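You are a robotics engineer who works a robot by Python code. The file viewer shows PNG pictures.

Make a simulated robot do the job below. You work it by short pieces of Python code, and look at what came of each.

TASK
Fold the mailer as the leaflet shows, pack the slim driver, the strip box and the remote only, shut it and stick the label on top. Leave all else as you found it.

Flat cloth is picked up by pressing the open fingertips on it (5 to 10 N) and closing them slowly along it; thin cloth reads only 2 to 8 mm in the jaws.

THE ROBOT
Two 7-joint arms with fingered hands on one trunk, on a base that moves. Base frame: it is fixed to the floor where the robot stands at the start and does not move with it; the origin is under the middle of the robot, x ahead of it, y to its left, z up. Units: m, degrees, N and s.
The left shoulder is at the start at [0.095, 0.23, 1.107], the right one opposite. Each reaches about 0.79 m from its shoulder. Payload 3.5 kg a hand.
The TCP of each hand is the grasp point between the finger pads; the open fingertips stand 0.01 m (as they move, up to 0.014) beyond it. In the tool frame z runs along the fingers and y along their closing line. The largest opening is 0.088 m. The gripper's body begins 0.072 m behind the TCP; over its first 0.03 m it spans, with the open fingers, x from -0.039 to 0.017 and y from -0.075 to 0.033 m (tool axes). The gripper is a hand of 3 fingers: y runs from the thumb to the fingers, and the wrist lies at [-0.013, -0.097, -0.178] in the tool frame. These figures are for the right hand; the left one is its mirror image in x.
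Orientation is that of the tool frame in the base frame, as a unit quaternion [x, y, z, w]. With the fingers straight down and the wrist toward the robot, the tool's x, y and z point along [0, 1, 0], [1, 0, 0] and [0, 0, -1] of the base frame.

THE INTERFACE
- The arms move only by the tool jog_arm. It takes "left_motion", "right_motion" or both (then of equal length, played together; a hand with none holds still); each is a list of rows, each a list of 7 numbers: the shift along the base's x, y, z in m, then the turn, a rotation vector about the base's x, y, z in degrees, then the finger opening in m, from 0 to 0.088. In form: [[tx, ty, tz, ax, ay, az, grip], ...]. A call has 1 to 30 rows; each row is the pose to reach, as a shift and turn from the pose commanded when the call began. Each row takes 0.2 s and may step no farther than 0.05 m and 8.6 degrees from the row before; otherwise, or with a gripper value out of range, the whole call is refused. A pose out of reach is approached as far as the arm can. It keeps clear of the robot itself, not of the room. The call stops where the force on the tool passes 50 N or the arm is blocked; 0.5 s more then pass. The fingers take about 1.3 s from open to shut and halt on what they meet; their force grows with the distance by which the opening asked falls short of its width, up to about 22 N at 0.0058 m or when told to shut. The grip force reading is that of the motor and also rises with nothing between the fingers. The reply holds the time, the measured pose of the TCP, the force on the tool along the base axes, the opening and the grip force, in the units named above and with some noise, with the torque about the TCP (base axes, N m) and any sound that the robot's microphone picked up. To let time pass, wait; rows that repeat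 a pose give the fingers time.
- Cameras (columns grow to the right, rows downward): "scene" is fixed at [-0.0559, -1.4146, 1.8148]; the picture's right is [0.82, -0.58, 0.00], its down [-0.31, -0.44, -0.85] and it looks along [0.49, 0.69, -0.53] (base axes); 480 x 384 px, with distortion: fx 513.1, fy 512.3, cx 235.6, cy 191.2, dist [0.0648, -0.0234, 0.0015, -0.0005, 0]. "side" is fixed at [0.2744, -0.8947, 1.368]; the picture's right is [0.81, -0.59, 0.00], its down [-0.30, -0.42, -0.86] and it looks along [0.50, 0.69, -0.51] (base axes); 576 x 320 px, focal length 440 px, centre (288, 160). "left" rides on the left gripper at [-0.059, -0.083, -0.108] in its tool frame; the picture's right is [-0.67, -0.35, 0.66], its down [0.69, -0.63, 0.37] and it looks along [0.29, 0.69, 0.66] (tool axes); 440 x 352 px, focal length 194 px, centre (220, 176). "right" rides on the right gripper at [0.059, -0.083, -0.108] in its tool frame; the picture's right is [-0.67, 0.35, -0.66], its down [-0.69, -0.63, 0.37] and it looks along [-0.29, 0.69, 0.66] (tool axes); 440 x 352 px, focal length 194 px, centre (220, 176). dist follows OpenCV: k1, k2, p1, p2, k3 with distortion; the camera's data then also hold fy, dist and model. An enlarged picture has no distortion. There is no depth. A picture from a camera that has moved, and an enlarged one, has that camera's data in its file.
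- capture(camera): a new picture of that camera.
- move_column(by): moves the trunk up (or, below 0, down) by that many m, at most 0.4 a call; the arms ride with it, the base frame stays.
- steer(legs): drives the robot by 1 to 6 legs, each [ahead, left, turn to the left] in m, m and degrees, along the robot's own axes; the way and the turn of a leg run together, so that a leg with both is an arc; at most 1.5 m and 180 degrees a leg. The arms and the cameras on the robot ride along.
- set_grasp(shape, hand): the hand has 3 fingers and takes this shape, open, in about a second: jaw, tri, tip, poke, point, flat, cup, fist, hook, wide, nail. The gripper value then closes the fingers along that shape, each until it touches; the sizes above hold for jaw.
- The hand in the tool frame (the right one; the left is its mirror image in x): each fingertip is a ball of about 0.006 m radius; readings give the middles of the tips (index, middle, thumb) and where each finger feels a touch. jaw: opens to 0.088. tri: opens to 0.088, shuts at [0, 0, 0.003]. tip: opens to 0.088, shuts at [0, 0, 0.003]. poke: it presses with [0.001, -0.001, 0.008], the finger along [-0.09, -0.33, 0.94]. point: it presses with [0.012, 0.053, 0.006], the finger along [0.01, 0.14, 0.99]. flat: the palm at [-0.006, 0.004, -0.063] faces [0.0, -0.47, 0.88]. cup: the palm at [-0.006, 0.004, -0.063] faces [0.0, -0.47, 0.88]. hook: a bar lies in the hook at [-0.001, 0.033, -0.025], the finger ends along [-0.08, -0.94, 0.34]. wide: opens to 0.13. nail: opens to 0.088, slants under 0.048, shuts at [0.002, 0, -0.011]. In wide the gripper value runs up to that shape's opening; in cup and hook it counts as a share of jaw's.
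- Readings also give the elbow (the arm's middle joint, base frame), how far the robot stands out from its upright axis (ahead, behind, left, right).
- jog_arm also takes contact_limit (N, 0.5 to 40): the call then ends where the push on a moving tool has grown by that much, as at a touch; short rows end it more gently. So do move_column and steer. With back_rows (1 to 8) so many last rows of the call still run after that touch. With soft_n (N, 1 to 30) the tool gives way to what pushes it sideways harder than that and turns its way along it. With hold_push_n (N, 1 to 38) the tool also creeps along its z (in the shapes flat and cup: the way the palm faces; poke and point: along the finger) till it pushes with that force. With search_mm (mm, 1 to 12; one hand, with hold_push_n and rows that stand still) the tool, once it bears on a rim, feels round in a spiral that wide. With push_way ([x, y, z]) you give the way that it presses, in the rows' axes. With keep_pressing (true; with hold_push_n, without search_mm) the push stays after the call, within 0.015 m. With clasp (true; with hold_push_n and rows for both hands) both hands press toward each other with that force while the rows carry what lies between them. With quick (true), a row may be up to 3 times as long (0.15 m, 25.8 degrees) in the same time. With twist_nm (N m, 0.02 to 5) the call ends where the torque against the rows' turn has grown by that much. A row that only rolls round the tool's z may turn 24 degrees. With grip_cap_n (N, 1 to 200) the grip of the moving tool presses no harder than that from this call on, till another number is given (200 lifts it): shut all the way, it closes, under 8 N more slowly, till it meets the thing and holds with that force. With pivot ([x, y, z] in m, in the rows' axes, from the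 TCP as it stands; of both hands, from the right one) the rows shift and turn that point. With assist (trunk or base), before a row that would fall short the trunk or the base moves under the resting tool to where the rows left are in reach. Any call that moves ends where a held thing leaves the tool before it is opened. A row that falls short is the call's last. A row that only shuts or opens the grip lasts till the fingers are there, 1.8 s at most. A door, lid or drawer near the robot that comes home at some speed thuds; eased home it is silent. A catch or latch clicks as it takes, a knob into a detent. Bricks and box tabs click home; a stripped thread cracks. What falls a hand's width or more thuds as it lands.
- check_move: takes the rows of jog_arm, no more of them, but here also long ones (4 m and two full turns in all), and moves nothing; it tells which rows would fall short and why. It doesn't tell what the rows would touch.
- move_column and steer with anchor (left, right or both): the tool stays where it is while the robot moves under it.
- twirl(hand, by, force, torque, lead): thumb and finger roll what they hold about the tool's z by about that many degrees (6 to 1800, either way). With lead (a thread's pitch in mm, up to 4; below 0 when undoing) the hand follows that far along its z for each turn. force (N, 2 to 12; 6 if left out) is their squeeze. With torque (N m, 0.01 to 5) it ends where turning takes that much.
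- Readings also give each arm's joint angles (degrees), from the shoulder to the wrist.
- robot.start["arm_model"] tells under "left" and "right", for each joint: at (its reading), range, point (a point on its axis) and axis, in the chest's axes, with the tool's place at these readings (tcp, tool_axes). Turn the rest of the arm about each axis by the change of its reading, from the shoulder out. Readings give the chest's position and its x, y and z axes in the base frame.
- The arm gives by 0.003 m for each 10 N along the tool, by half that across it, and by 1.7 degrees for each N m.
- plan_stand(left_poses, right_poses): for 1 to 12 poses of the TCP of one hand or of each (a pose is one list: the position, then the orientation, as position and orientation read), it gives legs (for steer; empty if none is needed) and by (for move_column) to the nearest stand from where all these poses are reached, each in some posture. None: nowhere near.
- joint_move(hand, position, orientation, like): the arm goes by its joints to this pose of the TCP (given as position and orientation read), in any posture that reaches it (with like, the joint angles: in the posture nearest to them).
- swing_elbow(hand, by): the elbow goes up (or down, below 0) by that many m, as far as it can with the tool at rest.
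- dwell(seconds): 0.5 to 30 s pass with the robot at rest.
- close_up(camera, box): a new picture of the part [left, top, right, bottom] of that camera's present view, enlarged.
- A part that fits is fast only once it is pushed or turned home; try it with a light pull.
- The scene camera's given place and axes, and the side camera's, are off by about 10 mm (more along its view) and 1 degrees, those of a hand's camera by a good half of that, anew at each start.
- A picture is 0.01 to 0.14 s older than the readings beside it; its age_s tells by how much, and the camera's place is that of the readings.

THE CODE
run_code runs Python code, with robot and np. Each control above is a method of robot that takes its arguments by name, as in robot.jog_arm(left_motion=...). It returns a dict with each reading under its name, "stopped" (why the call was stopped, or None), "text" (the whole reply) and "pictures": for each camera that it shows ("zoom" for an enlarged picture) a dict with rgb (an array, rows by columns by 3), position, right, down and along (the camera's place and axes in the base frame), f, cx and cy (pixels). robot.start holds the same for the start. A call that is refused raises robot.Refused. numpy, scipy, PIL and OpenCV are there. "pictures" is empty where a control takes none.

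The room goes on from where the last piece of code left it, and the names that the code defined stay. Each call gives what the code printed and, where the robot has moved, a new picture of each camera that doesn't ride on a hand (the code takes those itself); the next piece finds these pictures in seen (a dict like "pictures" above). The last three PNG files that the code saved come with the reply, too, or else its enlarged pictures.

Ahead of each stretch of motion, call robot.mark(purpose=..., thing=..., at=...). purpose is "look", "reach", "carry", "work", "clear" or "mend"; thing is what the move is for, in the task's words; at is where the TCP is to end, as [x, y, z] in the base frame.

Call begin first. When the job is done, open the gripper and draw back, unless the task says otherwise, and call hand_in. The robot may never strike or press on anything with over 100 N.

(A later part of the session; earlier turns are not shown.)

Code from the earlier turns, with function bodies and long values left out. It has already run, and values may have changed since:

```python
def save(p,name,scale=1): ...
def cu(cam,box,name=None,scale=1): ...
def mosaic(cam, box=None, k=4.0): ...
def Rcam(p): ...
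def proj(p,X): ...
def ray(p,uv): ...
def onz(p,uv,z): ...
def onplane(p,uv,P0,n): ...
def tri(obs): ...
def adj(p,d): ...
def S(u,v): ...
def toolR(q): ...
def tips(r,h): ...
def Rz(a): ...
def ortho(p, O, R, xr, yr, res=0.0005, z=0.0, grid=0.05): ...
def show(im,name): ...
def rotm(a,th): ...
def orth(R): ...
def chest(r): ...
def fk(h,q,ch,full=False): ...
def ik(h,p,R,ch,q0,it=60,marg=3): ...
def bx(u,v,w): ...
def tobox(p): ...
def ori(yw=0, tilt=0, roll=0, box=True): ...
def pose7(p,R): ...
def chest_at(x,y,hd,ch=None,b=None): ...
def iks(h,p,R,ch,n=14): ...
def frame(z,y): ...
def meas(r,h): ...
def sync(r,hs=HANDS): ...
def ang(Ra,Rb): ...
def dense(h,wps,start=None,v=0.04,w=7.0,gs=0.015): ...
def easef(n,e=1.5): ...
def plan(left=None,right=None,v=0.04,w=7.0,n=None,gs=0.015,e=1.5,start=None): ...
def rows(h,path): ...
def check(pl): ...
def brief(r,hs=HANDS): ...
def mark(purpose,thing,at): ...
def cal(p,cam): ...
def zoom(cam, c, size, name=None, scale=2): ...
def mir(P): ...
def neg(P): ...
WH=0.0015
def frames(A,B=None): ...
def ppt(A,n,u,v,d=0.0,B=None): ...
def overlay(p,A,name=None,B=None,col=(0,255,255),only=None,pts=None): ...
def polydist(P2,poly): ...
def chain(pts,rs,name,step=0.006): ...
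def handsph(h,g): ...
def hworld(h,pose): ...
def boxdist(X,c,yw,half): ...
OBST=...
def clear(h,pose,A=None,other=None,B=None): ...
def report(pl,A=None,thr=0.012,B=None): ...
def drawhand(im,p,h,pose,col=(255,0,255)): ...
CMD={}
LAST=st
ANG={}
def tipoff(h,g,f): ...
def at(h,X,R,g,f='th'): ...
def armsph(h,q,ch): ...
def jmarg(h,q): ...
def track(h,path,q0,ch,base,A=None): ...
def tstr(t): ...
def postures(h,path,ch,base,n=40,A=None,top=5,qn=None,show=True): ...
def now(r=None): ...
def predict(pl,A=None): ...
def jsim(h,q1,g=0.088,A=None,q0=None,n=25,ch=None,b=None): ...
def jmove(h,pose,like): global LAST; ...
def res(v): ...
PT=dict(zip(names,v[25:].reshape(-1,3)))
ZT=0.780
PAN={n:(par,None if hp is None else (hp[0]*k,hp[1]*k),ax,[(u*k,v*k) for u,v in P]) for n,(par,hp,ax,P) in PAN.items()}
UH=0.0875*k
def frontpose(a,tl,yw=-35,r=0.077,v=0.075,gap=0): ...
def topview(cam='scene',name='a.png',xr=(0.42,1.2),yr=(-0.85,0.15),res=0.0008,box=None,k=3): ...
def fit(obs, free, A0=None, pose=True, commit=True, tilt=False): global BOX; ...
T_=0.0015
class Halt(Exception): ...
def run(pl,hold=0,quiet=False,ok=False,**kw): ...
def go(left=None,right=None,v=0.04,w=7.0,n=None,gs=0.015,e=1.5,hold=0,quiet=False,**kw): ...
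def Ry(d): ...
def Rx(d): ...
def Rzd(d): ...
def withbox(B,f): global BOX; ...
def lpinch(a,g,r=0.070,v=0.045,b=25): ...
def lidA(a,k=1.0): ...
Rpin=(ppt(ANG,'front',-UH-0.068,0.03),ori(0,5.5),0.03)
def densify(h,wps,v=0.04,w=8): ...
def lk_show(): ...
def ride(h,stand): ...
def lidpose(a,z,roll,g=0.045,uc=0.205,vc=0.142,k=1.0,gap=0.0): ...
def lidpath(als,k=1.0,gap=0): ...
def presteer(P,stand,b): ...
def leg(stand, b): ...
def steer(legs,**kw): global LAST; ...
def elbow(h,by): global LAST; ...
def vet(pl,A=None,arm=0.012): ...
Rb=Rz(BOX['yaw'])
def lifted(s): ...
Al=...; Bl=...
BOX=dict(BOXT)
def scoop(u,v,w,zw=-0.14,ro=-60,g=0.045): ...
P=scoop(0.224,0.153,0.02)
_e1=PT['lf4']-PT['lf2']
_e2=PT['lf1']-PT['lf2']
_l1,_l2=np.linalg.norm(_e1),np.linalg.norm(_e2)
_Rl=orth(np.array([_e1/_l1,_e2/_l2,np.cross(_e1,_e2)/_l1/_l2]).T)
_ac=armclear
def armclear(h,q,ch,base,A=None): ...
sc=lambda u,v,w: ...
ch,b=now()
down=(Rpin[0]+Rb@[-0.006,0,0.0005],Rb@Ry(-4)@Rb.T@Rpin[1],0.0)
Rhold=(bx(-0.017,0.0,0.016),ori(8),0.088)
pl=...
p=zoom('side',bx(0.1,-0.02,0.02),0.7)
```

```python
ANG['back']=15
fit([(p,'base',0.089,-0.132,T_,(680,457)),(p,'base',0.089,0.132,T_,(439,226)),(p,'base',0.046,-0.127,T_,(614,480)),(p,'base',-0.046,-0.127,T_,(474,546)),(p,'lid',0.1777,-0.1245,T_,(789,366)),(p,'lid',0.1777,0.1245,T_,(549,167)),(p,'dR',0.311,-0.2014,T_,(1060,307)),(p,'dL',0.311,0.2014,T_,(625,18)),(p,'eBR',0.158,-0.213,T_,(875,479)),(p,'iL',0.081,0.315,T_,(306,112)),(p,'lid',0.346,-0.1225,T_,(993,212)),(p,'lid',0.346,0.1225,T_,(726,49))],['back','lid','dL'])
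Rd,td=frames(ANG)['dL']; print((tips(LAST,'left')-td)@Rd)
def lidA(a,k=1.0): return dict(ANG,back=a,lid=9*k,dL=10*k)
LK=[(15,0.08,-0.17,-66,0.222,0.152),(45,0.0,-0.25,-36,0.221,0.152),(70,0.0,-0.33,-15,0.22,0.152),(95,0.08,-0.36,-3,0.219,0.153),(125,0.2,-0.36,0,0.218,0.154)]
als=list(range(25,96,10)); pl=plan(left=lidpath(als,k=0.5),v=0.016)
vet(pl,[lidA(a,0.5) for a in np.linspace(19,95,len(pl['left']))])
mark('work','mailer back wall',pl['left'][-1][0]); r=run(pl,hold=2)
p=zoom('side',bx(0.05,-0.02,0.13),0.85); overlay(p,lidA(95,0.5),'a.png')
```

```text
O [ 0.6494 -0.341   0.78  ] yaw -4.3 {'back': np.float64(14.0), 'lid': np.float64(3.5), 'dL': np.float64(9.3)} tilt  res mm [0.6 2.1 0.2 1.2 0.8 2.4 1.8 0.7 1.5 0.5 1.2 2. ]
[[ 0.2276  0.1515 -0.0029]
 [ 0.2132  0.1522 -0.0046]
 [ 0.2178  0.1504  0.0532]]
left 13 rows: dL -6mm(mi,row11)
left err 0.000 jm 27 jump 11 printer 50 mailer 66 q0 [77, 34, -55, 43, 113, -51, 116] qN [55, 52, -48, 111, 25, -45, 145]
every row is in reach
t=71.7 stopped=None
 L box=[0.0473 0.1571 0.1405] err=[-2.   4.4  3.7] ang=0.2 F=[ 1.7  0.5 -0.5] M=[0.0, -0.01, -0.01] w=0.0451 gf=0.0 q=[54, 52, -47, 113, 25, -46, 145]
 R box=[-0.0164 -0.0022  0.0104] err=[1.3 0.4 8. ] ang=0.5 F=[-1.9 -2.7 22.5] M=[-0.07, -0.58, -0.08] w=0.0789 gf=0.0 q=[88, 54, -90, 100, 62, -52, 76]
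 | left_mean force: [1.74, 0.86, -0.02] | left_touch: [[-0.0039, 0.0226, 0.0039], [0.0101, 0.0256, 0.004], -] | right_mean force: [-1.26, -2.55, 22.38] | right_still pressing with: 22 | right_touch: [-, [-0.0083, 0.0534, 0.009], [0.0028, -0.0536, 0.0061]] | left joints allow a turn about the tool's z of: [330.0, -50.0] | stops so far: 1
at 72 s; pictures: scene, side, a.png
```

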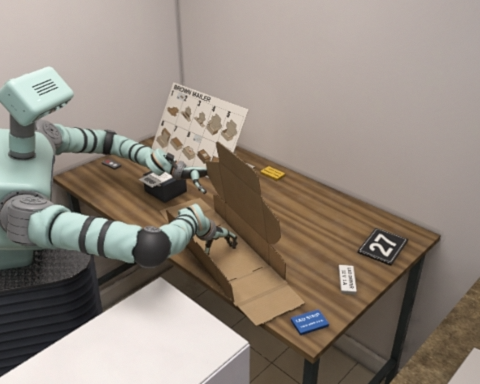

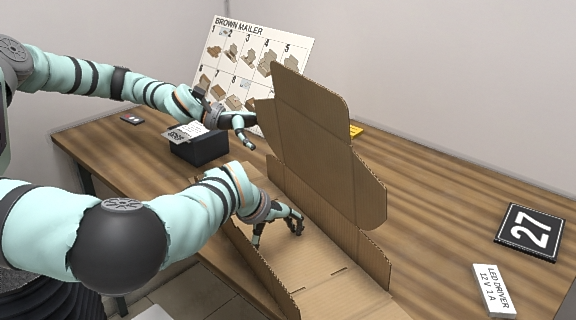

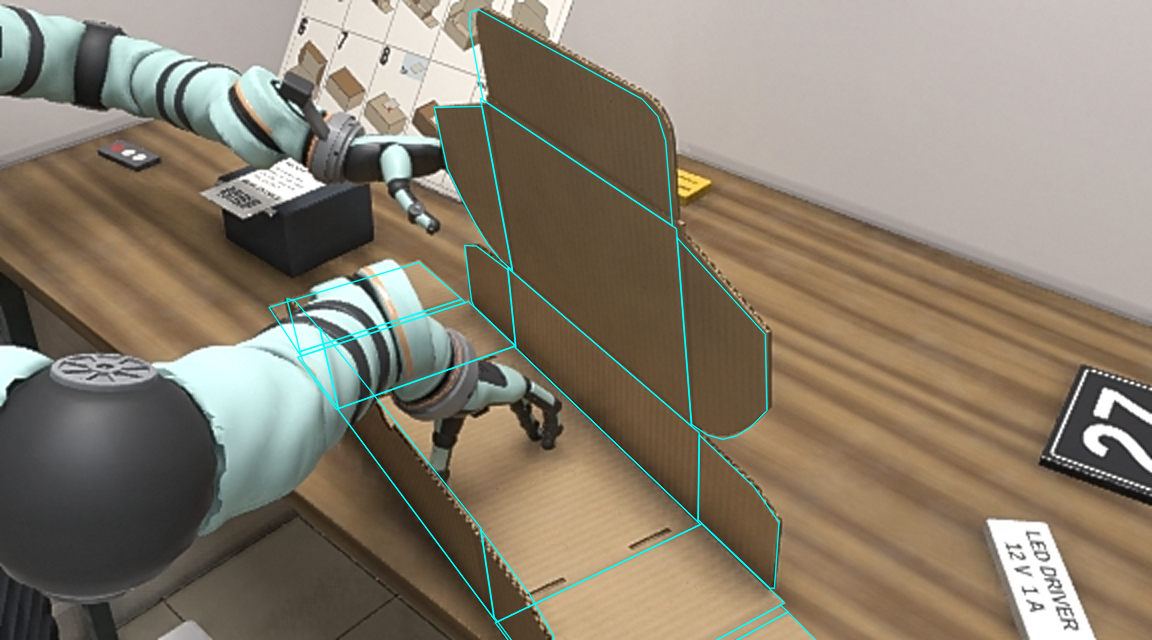

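```python
pl=plan(left=lidpath([103,112,121],k=0.5),v=0.014)
vet(pl,[lidA(a,0.5) for a in np.linspace(99,121,len(pl['left']))])
mark('work','mailer back wall',pl['left'][-1][0]); r=run(pl,hold=1)
p=zoom('side',bx(0.0,-0.02,0.13),0.85); overlay(p,lidA(121,0.5),'a.png')
```

```text
left 5 rows: dL -4mm(mi,row3)
left err 0.000 jm 21 jump 4 table 57 printer 33 mailer 45 q0 [53, 51, -47, 112, 23, -48, 146] qN [45, 45, -46, 121, 12, -60, 151]
every row is in reach
t=75.6 stopped=None
 L box=[-0.0059  0.1527  0.1201] err=[-1.   1.2  2.2] ang=0.4 F=[2.1 0.6 0.1] M=[0.03, -0.01, 0.0] w=0.0455 gf=0.1 q=[42, 43, -43, 123, 12, -61, 148]
 R box=[-0.0153 -0.0013  0.0117] err=[2.5 1.2 9.3] ang=0.2 F=[ 0.5 -2.1 21.5] M=[-0.1, -0.68, -0.14] w=0.0798 gf=0.1 q=[88, 54, -90, 100, 62, -52, 77]
 | left_touch: [-, [0.011, 0.0241, 0.0042], -] | right_still pressing with: 22 | right_touch: [-, [-0.0076, 0.0523, 0.0087], [0.0024, -0.0539, 0.0062]] | left joints allow a turn about the tool's z of: [310.0, -70.0] | stops so far: 1
at 76 s; pictures: scene, side, a.png
```

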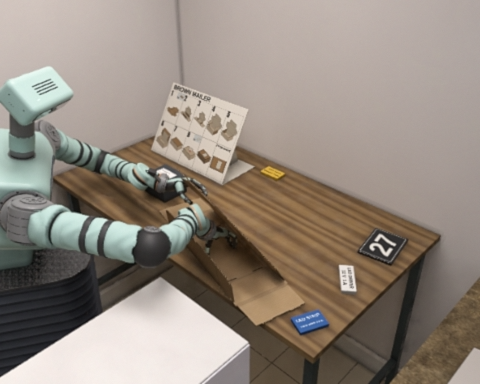

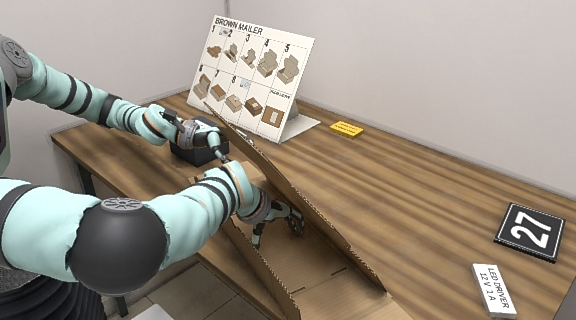

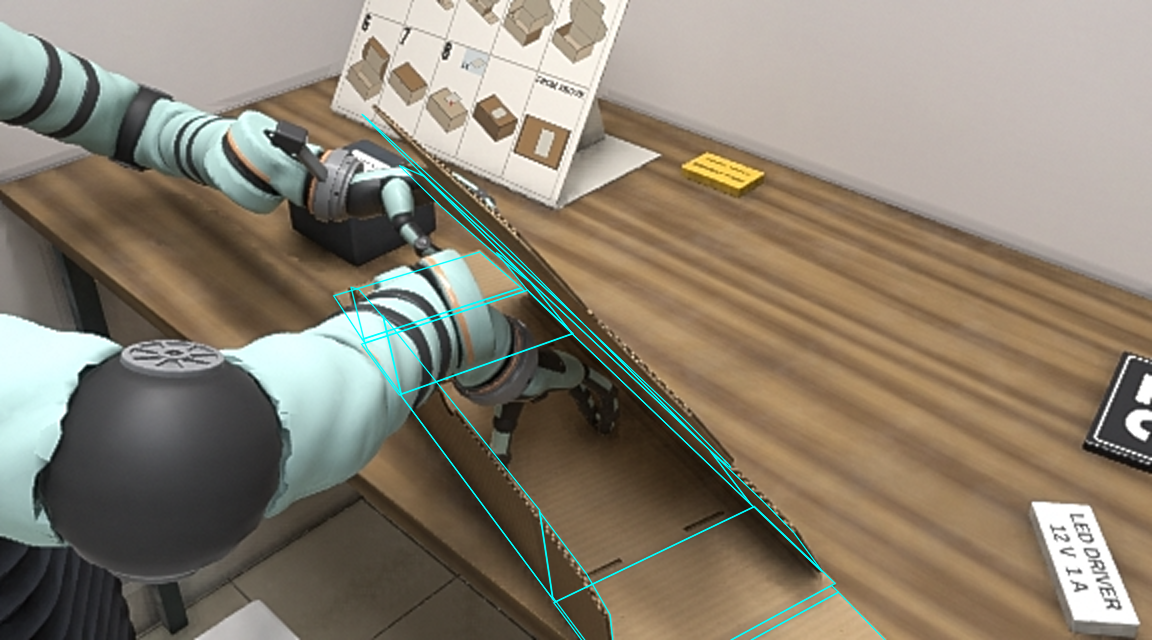

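```python
r=go(left=lidpath([124],k=0.5),n=2,quiet=True)
pl=plan(left=lidpath([112,98,86],k=0.2)+lidpath([82],k=0,gap=0.004),v=0.02)
mark('clear','mailer back wall',pl['left'][-1][0]); r=run(pl)
p=zoom('side',bx(0.05,-0.05,0.13),0.85); overlay(p,lidA(86,0),'a.png')
ps=zoom('scene',bx(0.05,-0.03,0.1),0.8); overlay(ps,lidA(86,0),'b.png')
```

```text
t=81.1 stopped=None
 L box=[0.0884 0.1515 0.1387] err=[-1.  -0.4  1.2] ang=0.2 F=[-0.6 -0.5 -0.2] M=[0.01, 0.01, -0.01] w=0.045 gf=0.1 q=[59, 52, -48, 102, 38, -39, 137]
 R box=[-0.0149 -0.0011  0.012 ] err=[2.9 1.4 9.6] ang=0.2 F=[ 2.  -1.6 22.5] M=[-0.07, -0.63, -0.11] w=0.0797 gf=0.0 q=[88, 54, -90, 100, 62, -52, 76]
 | right_still pressing with: 22 | right_touch: [-, [-0.0079, 0.0521, 0.0089], [0.0028, -0.0532, 0.0072]] | left joints allow a turn about the tool's z of: [150.0, -110.0] | stops so far: 1
at 82 s; pictures: scene, side, a.png, b.png
```

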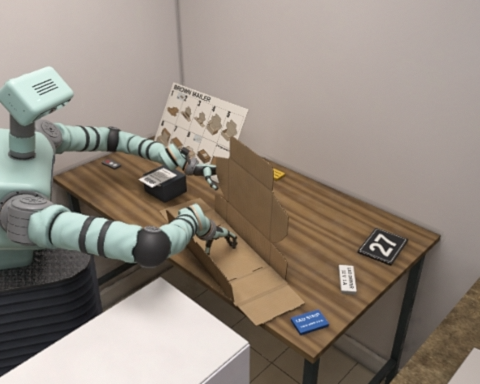

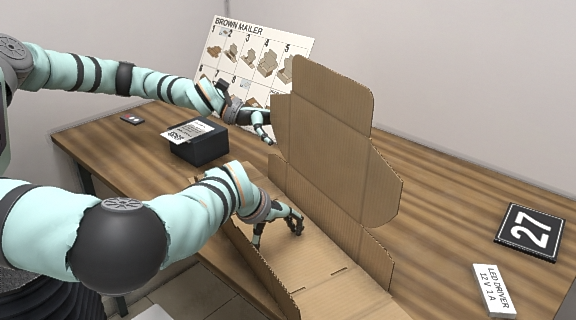

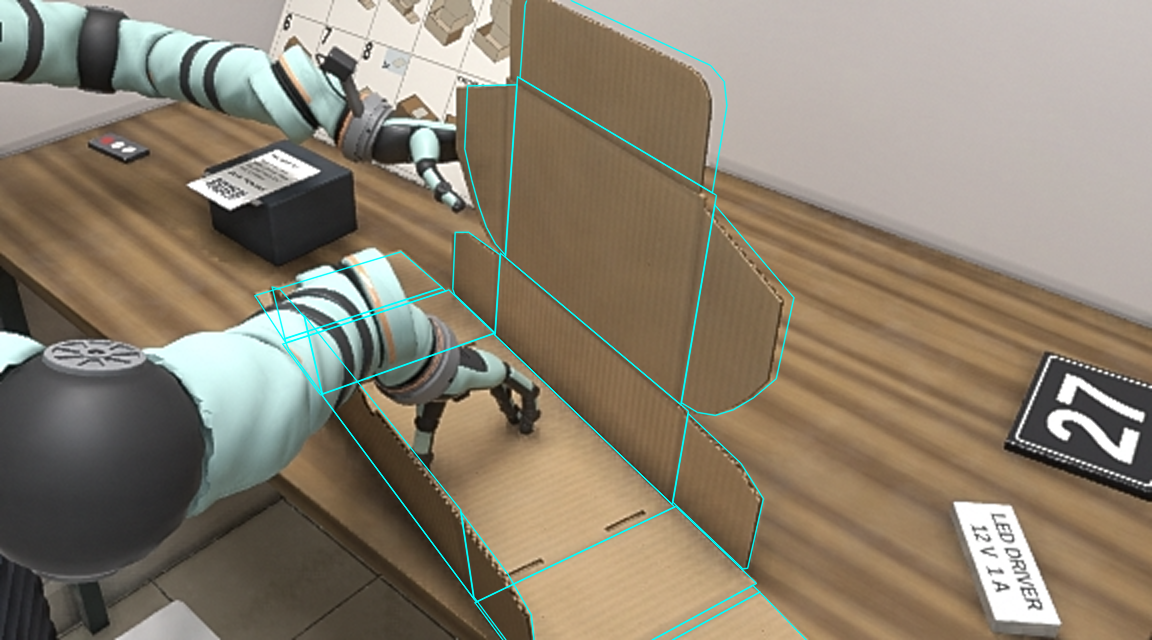

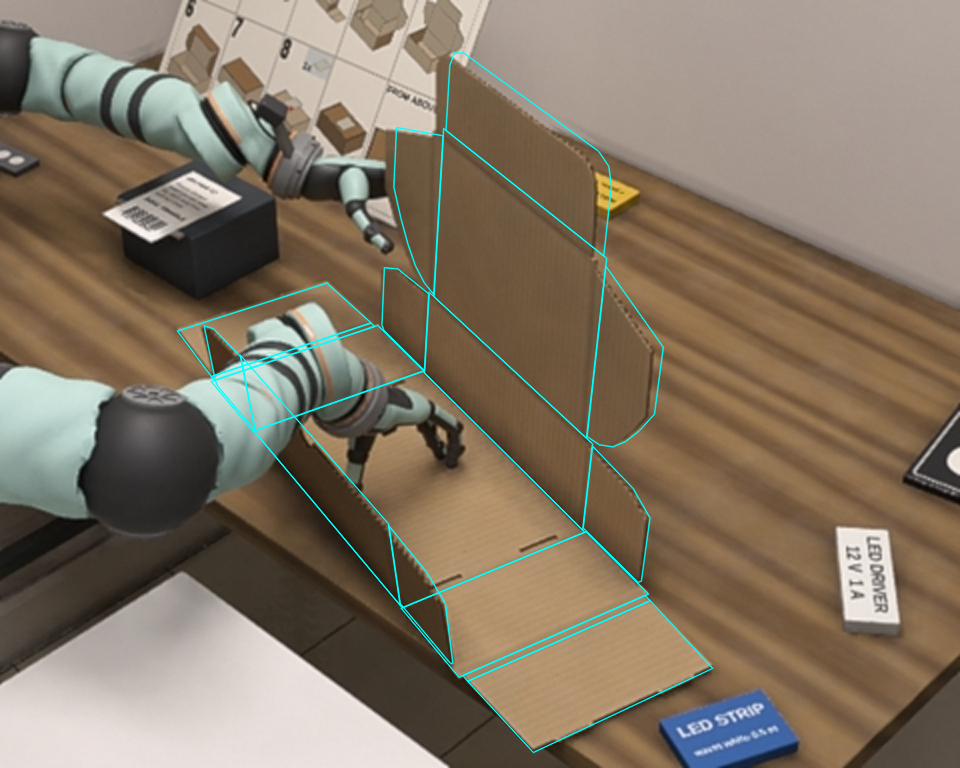

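```python
ANG.update(back=86,lid=3,dL=3)
fit([(p,'base',0.089,-0.132,T_,(673,505)),(p,'base',0.046,-0.127,T_,(625,520)),(p,'lid',0.346,-0.1225,0,(705,197)),(p,'dR',0.311,-0.2014,0,(782,300)),(p,'dL',0.311,0.2014,0,(458,88)),(p,'eBR',0.158,-0.213,0,(760,499)),(p,'eBL',0.158,0.213,0,(455,234)),
(ps,'iR',0.081,-0.315,T_,(711,667)),(ps,'iR',-0.081,-0.315,T_,(533,749)),(ps,'iL',0.081,0.315,T_,(326,282)),(ps,'iL',-0.081,0.315,T_,(177,330)),(ps,'eFL',-0.158,0.213,0,(204,326)),(ps,'eFR',-0.158,-0.213,0,(444,601)),(ps,'dL',0.311,0.2014,0,(386,130)),(ps,'dR',0.311,-0.2014,0,(652,352))],['front','back','lid','dL'])
def touch(h,A,n,u,v,R,g,ref='tip',side=-1,gap=0.0,only=None):
    # place the hand so that it just touches panel n near (u,v), on its outer (-1) or inner (+1) face
    Rp_,tp=frames(A)[n]; N=Rp_[:,2]*side; X=Rp_@[u,v,WH]+tp
    off={'tip':np.array([0,0,0.003]),'th':tipoff(h,g,'th'),'fi':(tipoff(h,g,'ix')+tipoff(h,g,'mi'))/2}[ref]
    p0=X-R@off; C,r,nm=handsph(h,g); sel=np.isin(nm,only or {'tip':['th','ix','mi','palm','flange'],'th':['th'],'fi':['ix','mi']}[ref])
    Y=((C[sel]@R.T+p0)-tp)@Rp_; d2=polydist(Y[:,:2],PAN[n][3]); rr=r[sel]+0.0015; m=d2<rr
    need=np.where(m,np.sqrt(np.maximum(rr**2-d2**2,0))-side*(Y[:,2]-WH),-1); i=np.argmax(need)
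    touch.last=(str(nm[sel][i]),Y[i,:2].round(3),round(need[i],4))
    return (p0+N*(need[i]+gap),R,g)
def tell(h,P,A,thr=0.015): 
    oh='left' if h=='right' else 'right'
    print('  ',tobox(P[0]),touch.last,{k:(round(d*1000),str(n)) for k,(d,n) in clear(h,P,A,CMD[oh]).items() if d<(thr if k!='other' else 0.03)})
def eBLpose(e,gap=0):
    s=e/128; R=frame([-0.12+0.2*s,-0.68+0.05*s,-0.73],[1,0,0]); A=dict(ANG,eBL=e,back=ANG['back']+(3 if 5<e<80 else 0))
    return touch('left',A,'eBL',0.125,0.192,R,0.05,'fi',gap=gap),A
for e in (0,20,45,70,90,110,128): P,A=eBLpose(e); tell('left',P,A)
def eFLpose(e,gap=0):
    s=e/128; R=ori(-40-45*s,35-5*s); A=dict(ANG,eBL=93,eFL=e,front=ANG['front']+(3 if 5<e<80 else 0))
    return touch('left',A,'eFL',-0.127,0.192,R,0.012,'tip',gap=gap),A
for e in (0,20,45,70,90,110,128): P,A=eFLpose(e); tell('left',P,A)
```

```text
O [ 0.6488 -0.3411  0.78  ] yaw -4.4 {'front': np.float64(84.9), 'back': np.float64(86.9), 'lid': np.float64(2.0), 'dL': np.float64(1.4)} tilt  res mm [1.5 0.5 1.2 0.5 0.6 0.8 2.1 0.3 1.5 0.4 0.8 0.6 1.6 0.4 1.8]
   [0.067  0.1949 0.045 ] ('ix', array([0.13 , 0.187]), np.float64(0.008)) {'eBL': (0, 'ix')}
   [0.0446 0.1937 0.0448] ('ix', array([0.13 , 0.187]), np.float64(0.0094)) {'eBL': (0, 'ix')}
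   [0.021  0.1833 0.044 ] ('ix', array([0.13 , 0.189]), np.float64(0.0112)) {'eBL': (0, 'ix')}
   [0.0028 0.1636 0.0432] ('ix', array([0.13 , 0.191]), np.float64(0.0123)) {'eBL': (0, 'ix')}
   [-0.0032  0.1428  0.0456] ('ix', array([0.13 , 0.193]), np.float64(0.0126)) {'eBL': (0, 'ix')}
   [-0.0037  0.1198  0.0449] ('ix', array([0.13 , 0.194]), np.float64(0.0121)) {'eFL': (10, 'flange'), 'eBL': (0, 'ix')}
   [0.0029 0.0998 0.0439] ('ix', array([0.13 , 0.196]), np.float64(0.0112)) {'eFL': (6, 'flange'), 'eBL': (0, 'ix')}
   [-0.1199  0.1931  0.0413] ('mi', array([-0.169,  0.195]), np.float64(0.0281)) {'eFL': (0, 'mi')}
   [-0.0927  0.1983  0.0438] ('mi', array([-0.163,  0.197]), np.float64(0.0257)) {'eFL': (0, 'mi')}
   [-0.0629  0.1923  0.0449] ('mi', array([-0.148,  0.2  ]), np.float64(0.0241)) {'eFL': (0, 'mi')}
   [-0.0387  0.1731  0.0458] ('mi', array([-0.148,  0.204]), np.float64(0.0215)) {'eFL': (0, 'mi')}
   [-0.0297  0.1509  0.0493] ('ix', array([-0.147,  0.191]), np.float64(0.0191)) {'eFL': (0, 'ix')}
   [-0.0267  0.1287  0.0496] ('ix', array([-0.147,  0.193]), np.float64(0.0191)) {'eFL': (0, 'ix')}
   [-0.0309  0.1085  0.0492] ('ix', array([-0.147,  0.196]), np.float64(0.0186)) {'eFL': (0, 'ix')}
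at 82 s; pictures: none, as the robot has not moved
```

```python
def eFLpose(e,gap=0):
    s=e/128; R=ori(-25-55*s,22-4*s); A=dict(ANG,eBL=93,eFL=e,front=ANG['front']+(3 if 5<e<80 else 0))
    return touch('left',A,'eFL',-0.133,0.192,R,0.034,'th',gap=gap),A
for e in (0,20,45,70,90,110,128): P,A=eFLpose(e); tell('left',P,A)
P0,_=eBLpose(0,gap=0.006); cur=CMD['left']
wp=[(cur[0]+Rb@[0,0.05,0.004],cur[1],0.05),(bx(0.074,0.222,0.10),P0[1],0.05),(bx(0.073,0.205,0.06),P0[1],0.05),P0]
pl=plan(left=wp,v=0.03); vet(pl)
es=list(range(8,129,12)); pl2=plan(left=[eBLpose(e)[0] for e in es],v=0.014,start={'left':list(P0)})
ch,b=now(); print(tstr(track('left',pl['left']+pl2['left']+[eFLpose(e)[0] for e in range(0,129,16)],LAST['left_joint angles'],ch,b)))
```

```text
[-0.0798  0.1831  0.0575] ('th', array([-0.133,  0.192]), np.float64(0.0078)) {'eFL': (0, 'th')}
   [-0.0573  0.1792  0.0586] ('th', array([-0.133,  0.192]), np.float64(0.0078)) {'eFL': (0, 'th')}
   [-0.0354  0.1646  0.0592] ('th', array([-0.133,  0.192]), np.float64(0.0078)) {'eFL': (0, 'th')}
   [-0.0212  0.1412  0.0595] ('th', array([-0.133,  0.192]), np.float64(0.0078)) {'eFL': (0, 'th'), 'eBL': (-1, 'mi')}
   [-0.0201  0.1188  0.0626] ('th', array([-0.133,  0.192]), np.float64(0.0078)) {'eFL': (0, 'th')}
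   [-0.0242  0.0959  0.0622] ('th', array([-0.133,  0.192]), np.float64(0.0078)) {'eFL': (0, 'th')}
   [-0.0342  0.0771  0.0614] ('th', array([-0.133,  0.192]), np.float64(0.0078)) {'eFL': (0, 'th'), 'other': (29, 'mi')}
left 9 rows: eBL 5mm(ix,row7)
left err 0.000 jm 36 jump 7 printer 46 mailer 74 q0 [58, 55, -48, 103, 39, -37, 136] qN [71, 59, -70, 97, 56, -38, 111]
every row is in reach
err 0.000 jm 12 jump 36 printer 37 q0 [58, 55, -48, 103, 39, -37, 136] qN [104, 45, -106, 98, 43, -8, 61]
at 84 s; pictures: scene, side
```

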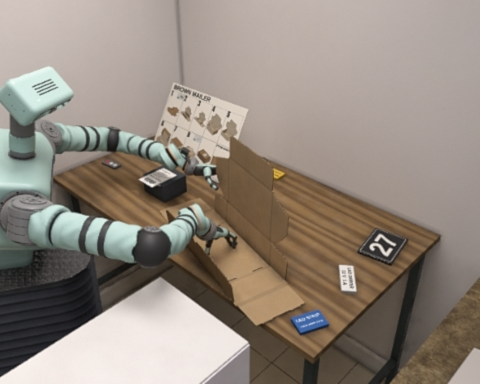

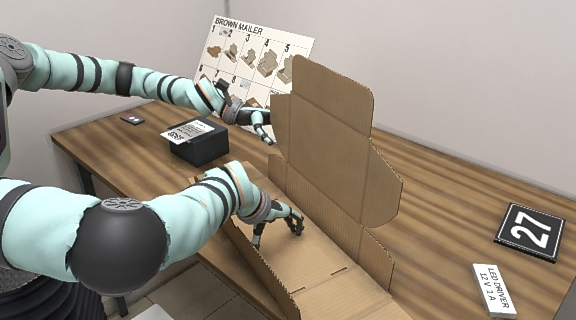

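```python
mark('reach','mailer left back ear',P0[0]); r=run(pl,quiet=True)
pl2=plan(left=[eBLpose(e)[0] for e in es],v=0.014)
mark('work','mailer left back ear',pl2['left'][-1][0]); r=run(pl2)
pl_=zoom('left',bx(0.05,0.1,0.04),1.0); overlay(pl_,dict(ANG,eBL=128),'a.png')
p=zoom('side',bx(0.05,0.1,0.05),0.35); overlay(p,dict(ANG,eBL=128),'b.png')
```

```text
t=89.5 stopped=None
 L box=[0.0028 0.101  0.0448] err=[-0.   1.2  0.9] ang=0.1 F=[-0.2  1.4 -0.4] M=[-0.02, -0.02, 0.04] w=0.0502 gf=0.1 q=[65, 40, -64, 107, 35, -75, 141]
 R box=[-0.015  -0.0012  0.0117] err=[2.2 1.2 9.3] ang=0.4 F=[ 2.7 -1.2 22.4] M=[-0.1, -0.49, 0.0] w=0.0775 gf=0.1 q=[89, 54, -90, 100, 62, -52, 76]
 | left_touch: [[-0.0075, 0.0323, 0.0099], -, -] | right_still pressing with: 22 | right_touch: [-, [-0.009, 0.0528, 0.009], [0.0037, -0.0524, 0.0062]] | left joints allow a turn about the tool's z of: [340.0, -70.0] | stops so far: 1
at 91 s; pictures: scene, side, a.png, b.png
```

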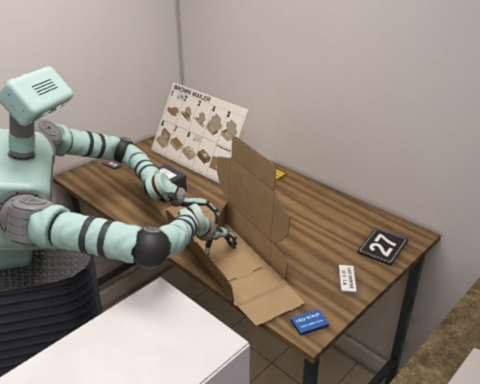

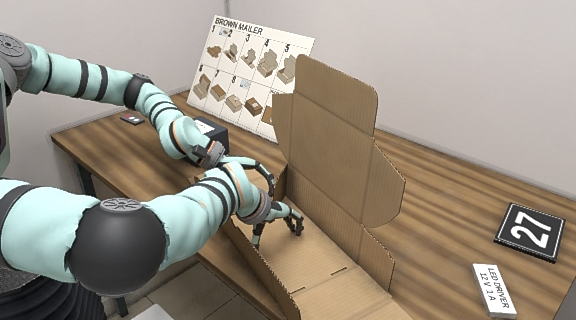

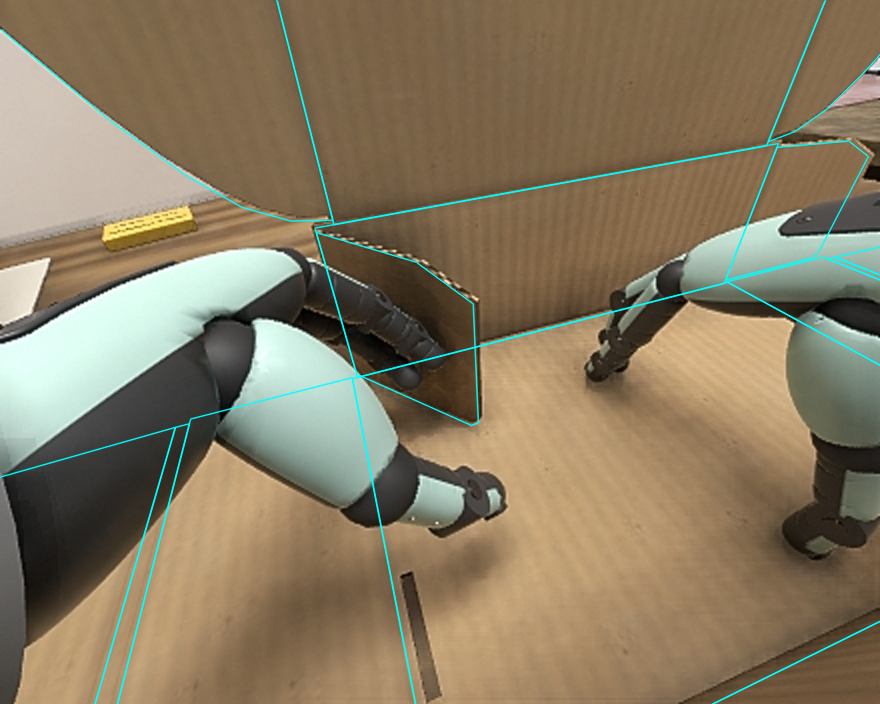

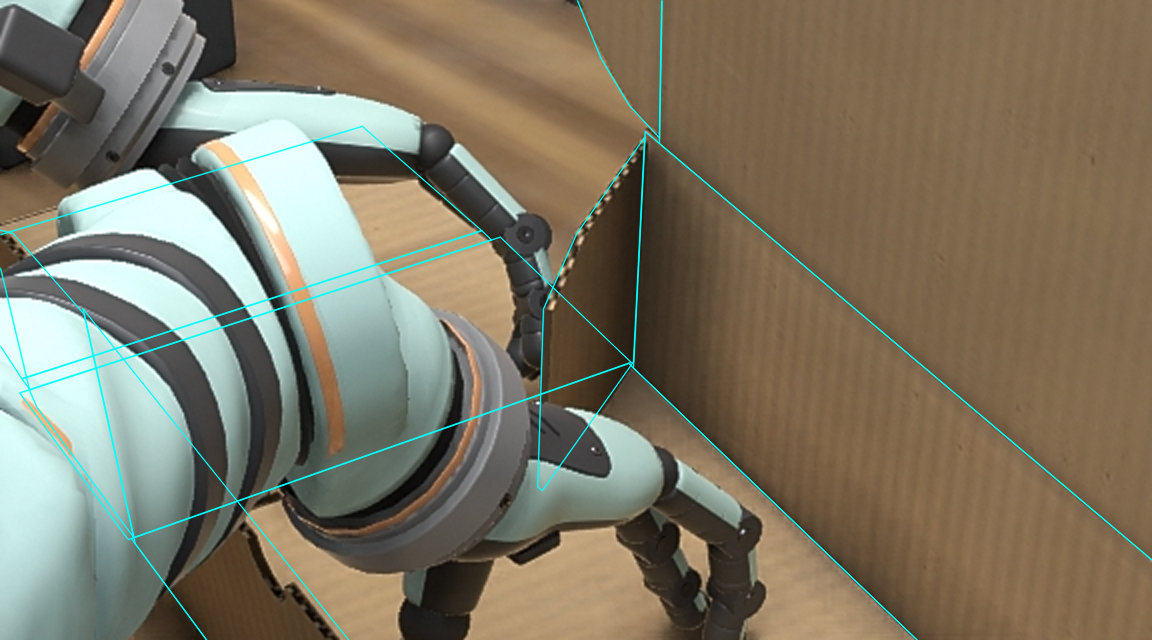

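```python
Q0,_=eFLpose(0,gap=0.006)
wp=[eBLpose(108)[0],eBLpose(86,gap=0.003)[0],(bx(-0.012,0.185,0.07),eBLpose(86)[0][1],0.045),(bx(-0.05,0.20,0.115),ori(-45,28),0.036),(bx(-0.088,0.187,0.105),Q0[1],0.034),Q0]
pl=plan(left=wp,v=0.03); vet(pl,dict(ANG,eBL=95))
mark('reach','mailer left front ear',Q0[0]); r=run(pl)
pl_=zoom('left',bx(0.05,0.1,0.04),2.0); overlay(pl_,dict(ANG,eBL=95),'a.png')
p=zoom('side',bx(0.02,0.13,0.05),0.35); overlay(p,dict(ANG,eBL=95),'b.png')
```

```text
left 17 rows: eFL 6mm(th,row15), eBL -7mm(mi,row0)
left err 0.000 jm 5 jump 19 printer 37 mailer 14 q0 [64, 42, -63, 109, 36, -73, 140] qN [69, 45, -75, 133, 41, -112, 126]
every row is in reach
t=96.6 stopped=None
 L box=[-0.0854  0.1837  0.0558] err=[ 0.5  0.6 -1.1] ang=0.1 F=[ 0.4 -0.2 -0.3] M=[0.0, 0.01, -0.04] w=0.0339 gf=0.1 q=[69, 46, -76, 133, 41, -113, 127]
 R box=[-0.0151 -0.0012  0.0117] err=[2.1 1.2 9.3] ang=0.2 F=[ 1.8 -1.  22.8] M=[-0.06, -0.61, -0.04] w=0.0781 gf=0.0 q=[88, 54, -90, 100, 62, -52, 76]
 | right_still pressing with: 22 | right_touch: [-, [-0.0075, 0.0532, 0.0086], [0.0037, -0.0523, 0.0057]] | left joints allow a turn about the tool's z of: [190.0, -70.0] | stops so far: 1
at 98 s; pictures: scene, side, a.png, b.png
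```

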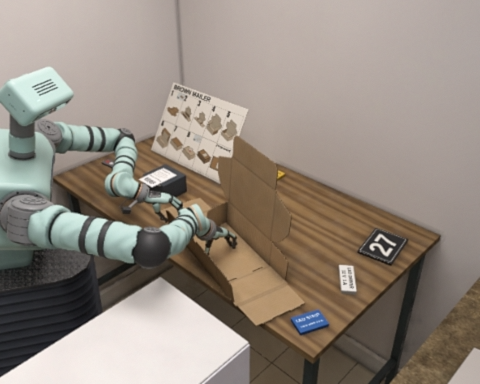

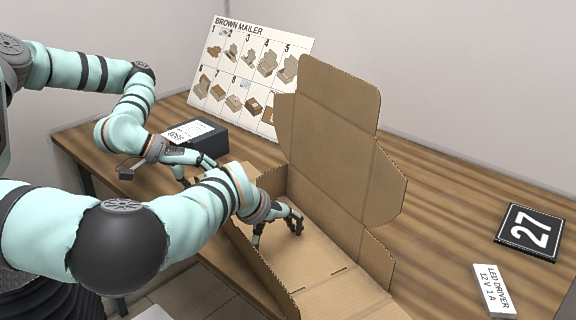

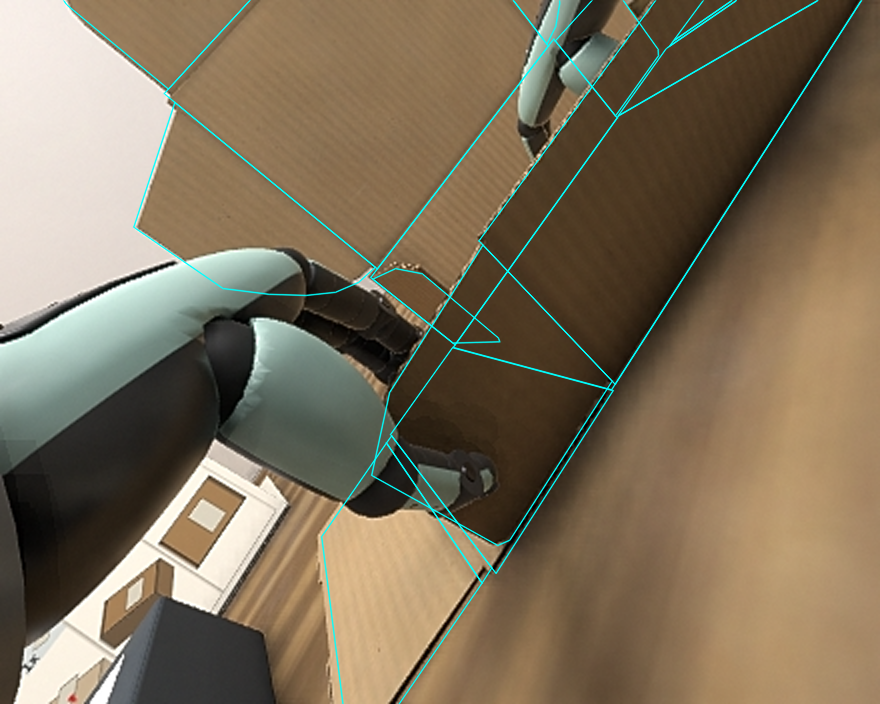

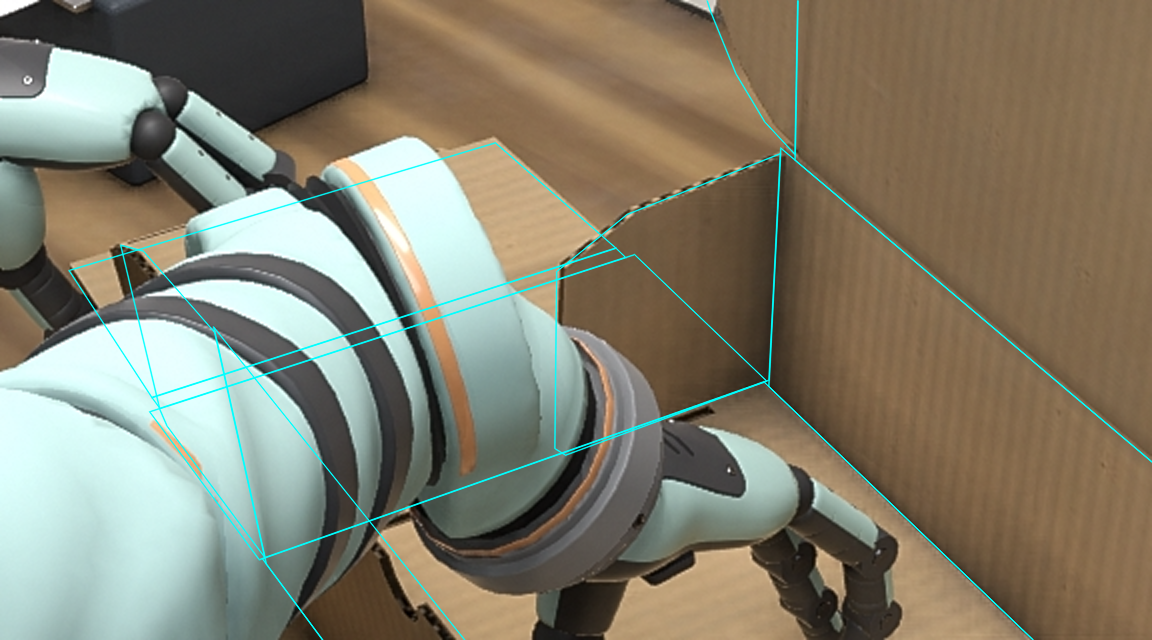

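```python
ANG.update(eBL=95,back=86.2)
def eFLpose(e,gap=0):
    s=e/128; R=ori(-25-55*min(1,1.25*s),22-4*s); A=dict(ANG,eFL=e,front=ANG['front']+(3 if 5<e<80 else 0))
    return touch('left',A,'eFL',-0.133,0.192,R,0.03,'th',gap=gap),A
es=list(range(9,130,12)); pl=plan(left=[eFLpose(e)[0] for e in es],v=0.014,w=5)
vet(pl,[dict(ANG,eFL=e) for e in np.linspace(5,129,len(pl['left']))])
mark('work','mailer left front ear',pl['left'][-1][0]); r=run(pl)
pl_=zoom('left',bx(0.05,0.1,0.04),2.0); overlay(pl_,dict(ANG,eFL=129),'a.png')
```

```text
left 14 rows: eFL -3mm(th,row12), eBL 6mm(mi,row7), other 31mm(mi,row13)
left err 0.000 jm 12 jump 12 printer 74 mailer 64 q0 [71, 48, -77, 132, 39, -105, 124] qN [104, 45, -106, 98, 42, -8, 62]
every row is in reach
t=103.0 stopped=None
 L box=[-0.0356  0.0796  0.0613] err=[-0.4  1.6  0.5] ang=0.4 F=[0.2 0.7 1. ] M=[0.0, 0.0, -0.04] w=0.0304 gf=0.0 q=[103, 47, -104, 100, 43, -10, 60]
 R box=[-0.0149 -0.0012  0.0117] err=[2.3 1.2 9.3] ang=0.3 F=[ 1.7 -1.5 22.3] M=[-0.07, -0.67, -0.05] w=0.078 gf=0.0 q=[88, 54, -90, 100, 61, -52, 76]
 | left_touch: [-, -, [-0.0044, -0.0182, 0.0044]] | right_still pressing with: 22 | right_touch: [-, [-0.0086, 0.0518, 0.0092], [0.0035, -0.0522, 0.0057]] | left joints allow a turn about the tool's z of: [160.0, -100.0] | stops so far: 1
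at 103 s; pictures: scene, side, a.png
```

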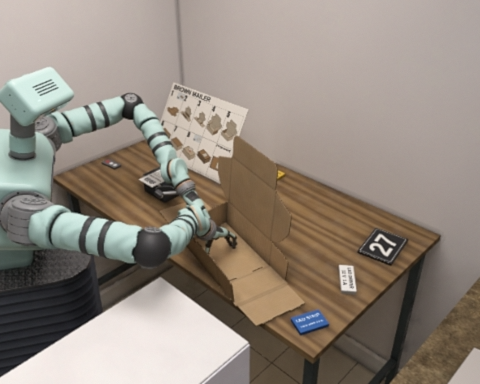

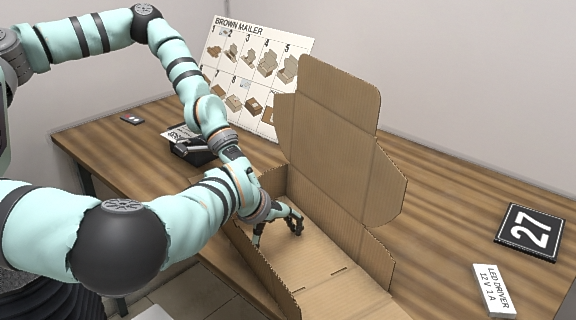

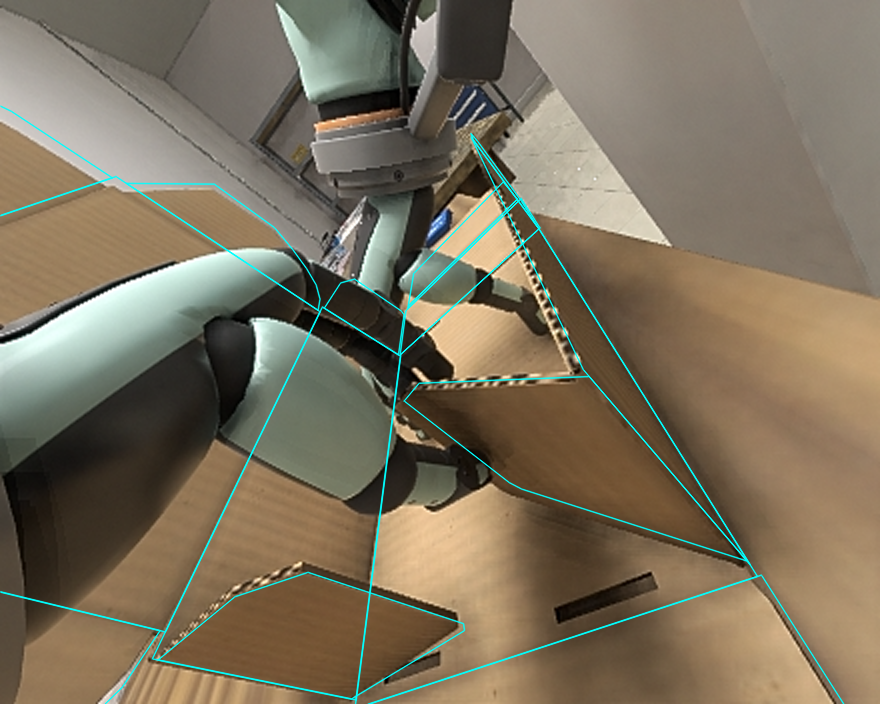

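```python
ANG['eFL']=95
def pitched(deg):
    R=Ry(deg); c=np.array([UH,0,0]); return dict(O=BOX['O']+Rz(BOX['yaw'])@(c-R@c),yaw=BOX['yaw'],tilt=R)
Bp=pitched(17)
def sideA(S,a,ph=0): return dict(ANG,**{'o'+S:a,'s'+S:ph/2,'i'+S:ph/2})
def thumbL(a,ph=0,gap=0,uc=-0.055,s=0.058,g=0.045):
    t=min(1,a/90); R=ori(-52-28*t,42-12*t-12*ph/90); A=sideA('L',a,ph)
    return touch('left',A,'iL',uc,0.2284+s,R,g,'th',gap=gap),A
for a,ph in [(10,0),(20,3),(35,6),(50,6),(70,6),(90,6),(90,30),(90,60),(90,90)]: P,A=thumbL(a,ph); tell('left',P,A)
Rin=thumbL(15)[0][1]
Pin=at('left',bx(-0.052,0.285,0.022),Rin,0.045); Pout=at('left',bx(-0.095,0.325,0.022),Rin,0.045)
for P in (Pin,Pout): print(tobox(P[0]),{k:(round(d*1000),str(n)) for k,(d,n) in clear('left',P,ANG,B=Bp).items() if d<0.03})
wl=[eFLpose(108)[0],eFLpose(86,gap=0.003)[0],(bx(-0.03,0.15,0.125),eFLpose(86)[0][1],0.035),(bx(-0.07,0.27,0.11),Rin,0.045),Pout]
Rpin=(ppt(ANG,'front',-UH-0.068,0.03),ori(0,5.0),0.026)
wr=[(CMD['right'][0]+[0,0,0.05],None,0.088),(bx(-0.03,0.005,0.116),ori(5,0),0.065),(Rpin[0]+Rb@[0.006,0,0.042],Rpin[1],0.035),Rpin]
pl=plan(left=wl,v=0.03); vet(pl)
path=pl['left']+[Pin]+densify('left',[thumbL(a,ph)[0] for a,ph in [(15,0),(35,6),(50,6),(70,6),(90,6),(90,30),(90,60),(90,90)]])
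ch,b=now(); print(tstr(track('left',path,LAST['left_joint angles'],ch,b)))
```

```text
[-0.0432  0.2768 -0.0065] ('th', array([-0.079,  0.327]), np.float64(0.0558)) {'table': (-23, 'th'), 'printer': (-4, 'flange'), 'iL': (-8, 'mi')}
   [-0.0438  0.2708  0.0462] ('th', array([-0.072,  0.325]), np.float64(0.033)) {'printer': (4, 'flange'), 'iL': (0, 'th')}
   [-0.0449  0.2473  0.0991] ('th', array([-0.066,  0.321]), np.float64(0.0187)) {'iL': (0, 'th')}
   [-0.0463  0.2146  0.1346] ('th', array([-0.062,  0.316]), np.float64(0.011)) {'iL': (0, 'th')}
   [-0.0484  0.1644  0.1623] ('th', array([-0.055,  0.286]), np.float64(0.0078)) {'iL': (0, 'th')}
   [-0.0508  0.1107  0.1709] ('th', array([-0.055,  0.286]), np.float64(0.0078)) {'iL': (0, 'th')}
   [-0.0506  0.0844  0.1649] ('th', array([-0.055,  0.286]), np.float64(0.0078)) {'iL': (0, 'th')}
   [-0.0505  0.0577  0.1441] ('th', array([-0.055,  0.286]), np.float64(0.0078)) {'iL': (0, 'th'), 'other': (15, 'ix')}
   [-0.0503  0.0438  0.1131] ('th', array([-0.055,  0.286]), np.float64(0.0078)) {'iL': (0, 'th'), 'other': (-7, 'ix')}
[-0.0405  0.2675  0.0421] {'table': (16, 'th'), 'printer': (0, 'flange'), 'oL': (23, 'ix'), 'sL': (18, 'ix'), 'iL': (-10, 'th')}
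[-0.0835  0.3075  0.0421] {'table': (16, 'th'), 'printer': (29, 'flange'), 'iL': (0, 'ix')}
left 12 rows: eFL -10mm(th,row0)
left err 0.000 jm 6 jump 16 table 58 printer 35 wallL -23 mailer 63 q0 [104, 48, -106, 99, 43, -6, 58] qN [19, 77, -42, 132, -37, -21, 107]
every row is in reach
Traceback (most recent call last):
  File "code60", line 17, in <module>
    pl=plan(left=wl,v=0.03); vet(pl)
                             ~~~^^^^
  File "code45", line 12, in vet
    if not(ok and c.startswith('every')): raise Halt('vet')
                                          ^^^^^^^^^^^^^^^^^
Halt: vet
at 106 s; pictures: scene, side
```

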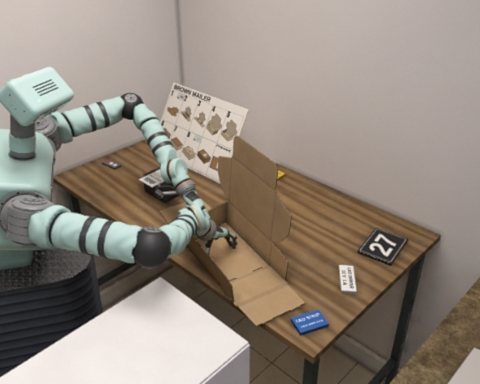

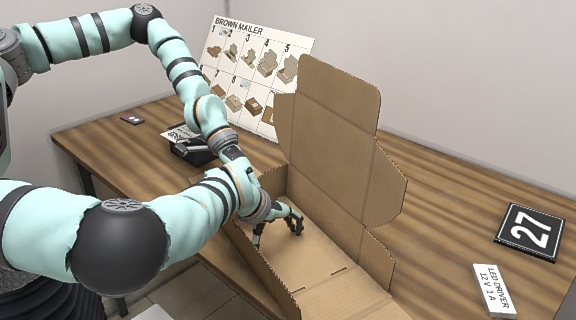

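```python
OBST['label']=(np.array([0.645,0.075,0.857]),11.5,np.array([0.058,0.038,0.001]))
B3=dict(O=np.array([0.642,-0.338,ZT]),yaw=np.radians(-22))
def thumbL(a,ph=0,gap=0,uc=-0.062,s=0.052):
    yw=np.interp(a,[20,35,55,90],[2,-12,-42,-72]); tl=np.interp(a,[20,55,90],[48,42,30])-12*ph/90; g=np.interp(a,[20,55,90],[0.034,0.04,0.05])
    A=sideA('L',a,ph); return touch('left',A,'iL',uc+0.012*ph/90,0.2284+s,ori(yw,tl),g,'th',gap=gap),A
def f():
    global Pin,Pout,Rhold3,Rlift3,Bp
    Bp=pitched(20); Rin=ori(2,48)
    Pin=at('left',bx(-0.055,0.272,0.031),Rin,0.034); Pout=at('left',bx(-0.105,0.27,0.034),Rin,0.034)
    Rhold3=(ppt(ANG,'front',-UH-0.066,-0.035),ori(0,5),0.0); Rb3=Rz(BOX['yaw'])
    Rlift3=(ppt(ANG,'front',-UH-0.066,-0.035,B=Bp),Rb3@Ry(17)@Rb3.T@Rhold3[1],0.0)
    for P in (Pin,Pout): print(tobox(P[0]),{k:(round(d*1000),str(n)) for k,(d,n) in clear('left',P,ANG,Rlift3,B=Bp).items() if d<0.035})
    old=CMD['right']; CMD['right']=Rhold3; out=[]
    for a,ph in [(20,3),(35,6),(50,6),(70,6),(90,6),(90,30),(90,60),(90,90)]: P,A=thumbL(a,ph); tell('left',P,A,0.03); out.append(P)
    CMD['right']=old; return out
TP=withbox(B3,f)
Lwait=(Pout[0]+[-0.01,-0.02,0.085],Pout[1],0.034)
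wl=[eFLpose(108)[0],eFLpose(86,gap=0.003)[0],(bx(-0.035,0.15,0.125),eFLpose(86)[0][1],0.034),Lwait]
pl=plan(left=wl,v=0.03)
path=pl['left']+densify('left',[Lwait,Pout,Pin]+TP)
ch,b=now(); t=track('left',path,LAST['left_joint angles'],ch,b); print(tstr(t)); print(t['Q'][::4].round())
Rpin=(ppt(ANG,'front',-UH-0.066,-0.035),ori(0,5.0),0.026)
wr=[(CMD['right'][0]+[0,0,0.05],None,0.088),(bx(-0.03,-0.015,0.116),ori(5,0),0.065),(Rpin[0]+Rb@[0.006,0,0.044],Rpin[1],0.035),Rpin]
print(tstr(track('right',densify('right',[CMD['right']]+wr+[Rlift3,Rhold3]),LAST['right_joint angles'],ch,b)))
print(check({'left':path}))
```

```text
[-0.0409  0.2725  0.05  ] {'table': (25, 'th'), 'printer': (7, 'flange'), 'label': (3, 'wrist'), 'sL': (32, 'th'), 'iL': (3, 'th')}
[-0.0909  0.2705  0.053 ] {'table': (28, 'th'), 'printer': (28, 'palm'), 'label': (16, 'palm'), 'sL': (31, 'ix'), 'iL': (1, 'ix')}
   [-0.0473  0.2819  0.0478] ('th', array([-0.092,  0.287]), np.float64(0.0279)) {'table': (23, 'th'), 'printer': (4, 'palm'), 'label': (-7, 'flange'), 'iL': (-7, 'mi')}
   [-0.0454  0.2625  0.0914] ('th', array([-0.089,  0.3  ]), np.float64(0.0239)) {'printer': (25, 'flange'), 'label': (23, 'flange'), 'iL': (-7, 'mi')}
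   [-0.0464  0.2248  0.1288] ('th', array([-0.084,  0.31 ]), np.float64(0.0142)) {'iL': (0, 'th')}
   [-0.0485  0.1677  0.158 ] ('th', array([-0.061,  0.28 ]), np.float64(0.0078)) {'iL': (0, 'th')}
   [-0.053   0.1101  0.1661] ('th', array([-0.061,  0.28 ]), np.float64(0.0078)) {'iL': (0, 'th')}
   [-0.0495  0.0862  0.1607] ('th', array([-0.058,  0.28 ]), np.float64(0.0078)) {'iL': (0, 'th')}
   [-0.0452  0.0616  0.1419] ('th', array([-0.054,  0.28 ]), np.float64(0.0078)) {'iL': (0, 'th')}
   [-0.0409  0.0485  0.1138] ('th', array([-0.05,  0.28]), np.float64(0.0078)) {'iL': (0, 'th')}
err 0.000 jm 4 jump 12 table 39 printer 11 column 74 q0 [104, 48, -106, 99, 43, -6, 58] qN [112, 44, -108, 92, -26, 13, 120]
[[ 104.   48. -106.   99.   43.   -6.   58.]
 [ 101.   65.  -95.  118.   46.  -25.   66.]
 [  76.   68.  -75.  136.   23.  -68.  103.]
 [  61.   61.  -69.  140.   14. -106.  124.]
 [  53.   61.  -77.  132.   -2. -103.  133.]
 [  67.   70.  -82.  127.   -5.  -75.  129.]
 [  82.   77.  -86.  122.  -19.  -26.  121.]
 [ 100.   64.  -92.  104.  -25.   14.  110.]]
err 0.000 jm 17 jump 16 cabinet 42 q0 [87, 53, -90, 99, 60, -50, 76] qN [100, 61, -98, 127, 64, -86, 131]
every row is in reach
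left fingertips at the last pose, as now bent (base frame): [[0.615, -0.297, 0.898], [0.629, -0.298, 0.898], [0.623, -0.257, 0.884]]
at 108 s; pictures: scene, side
```

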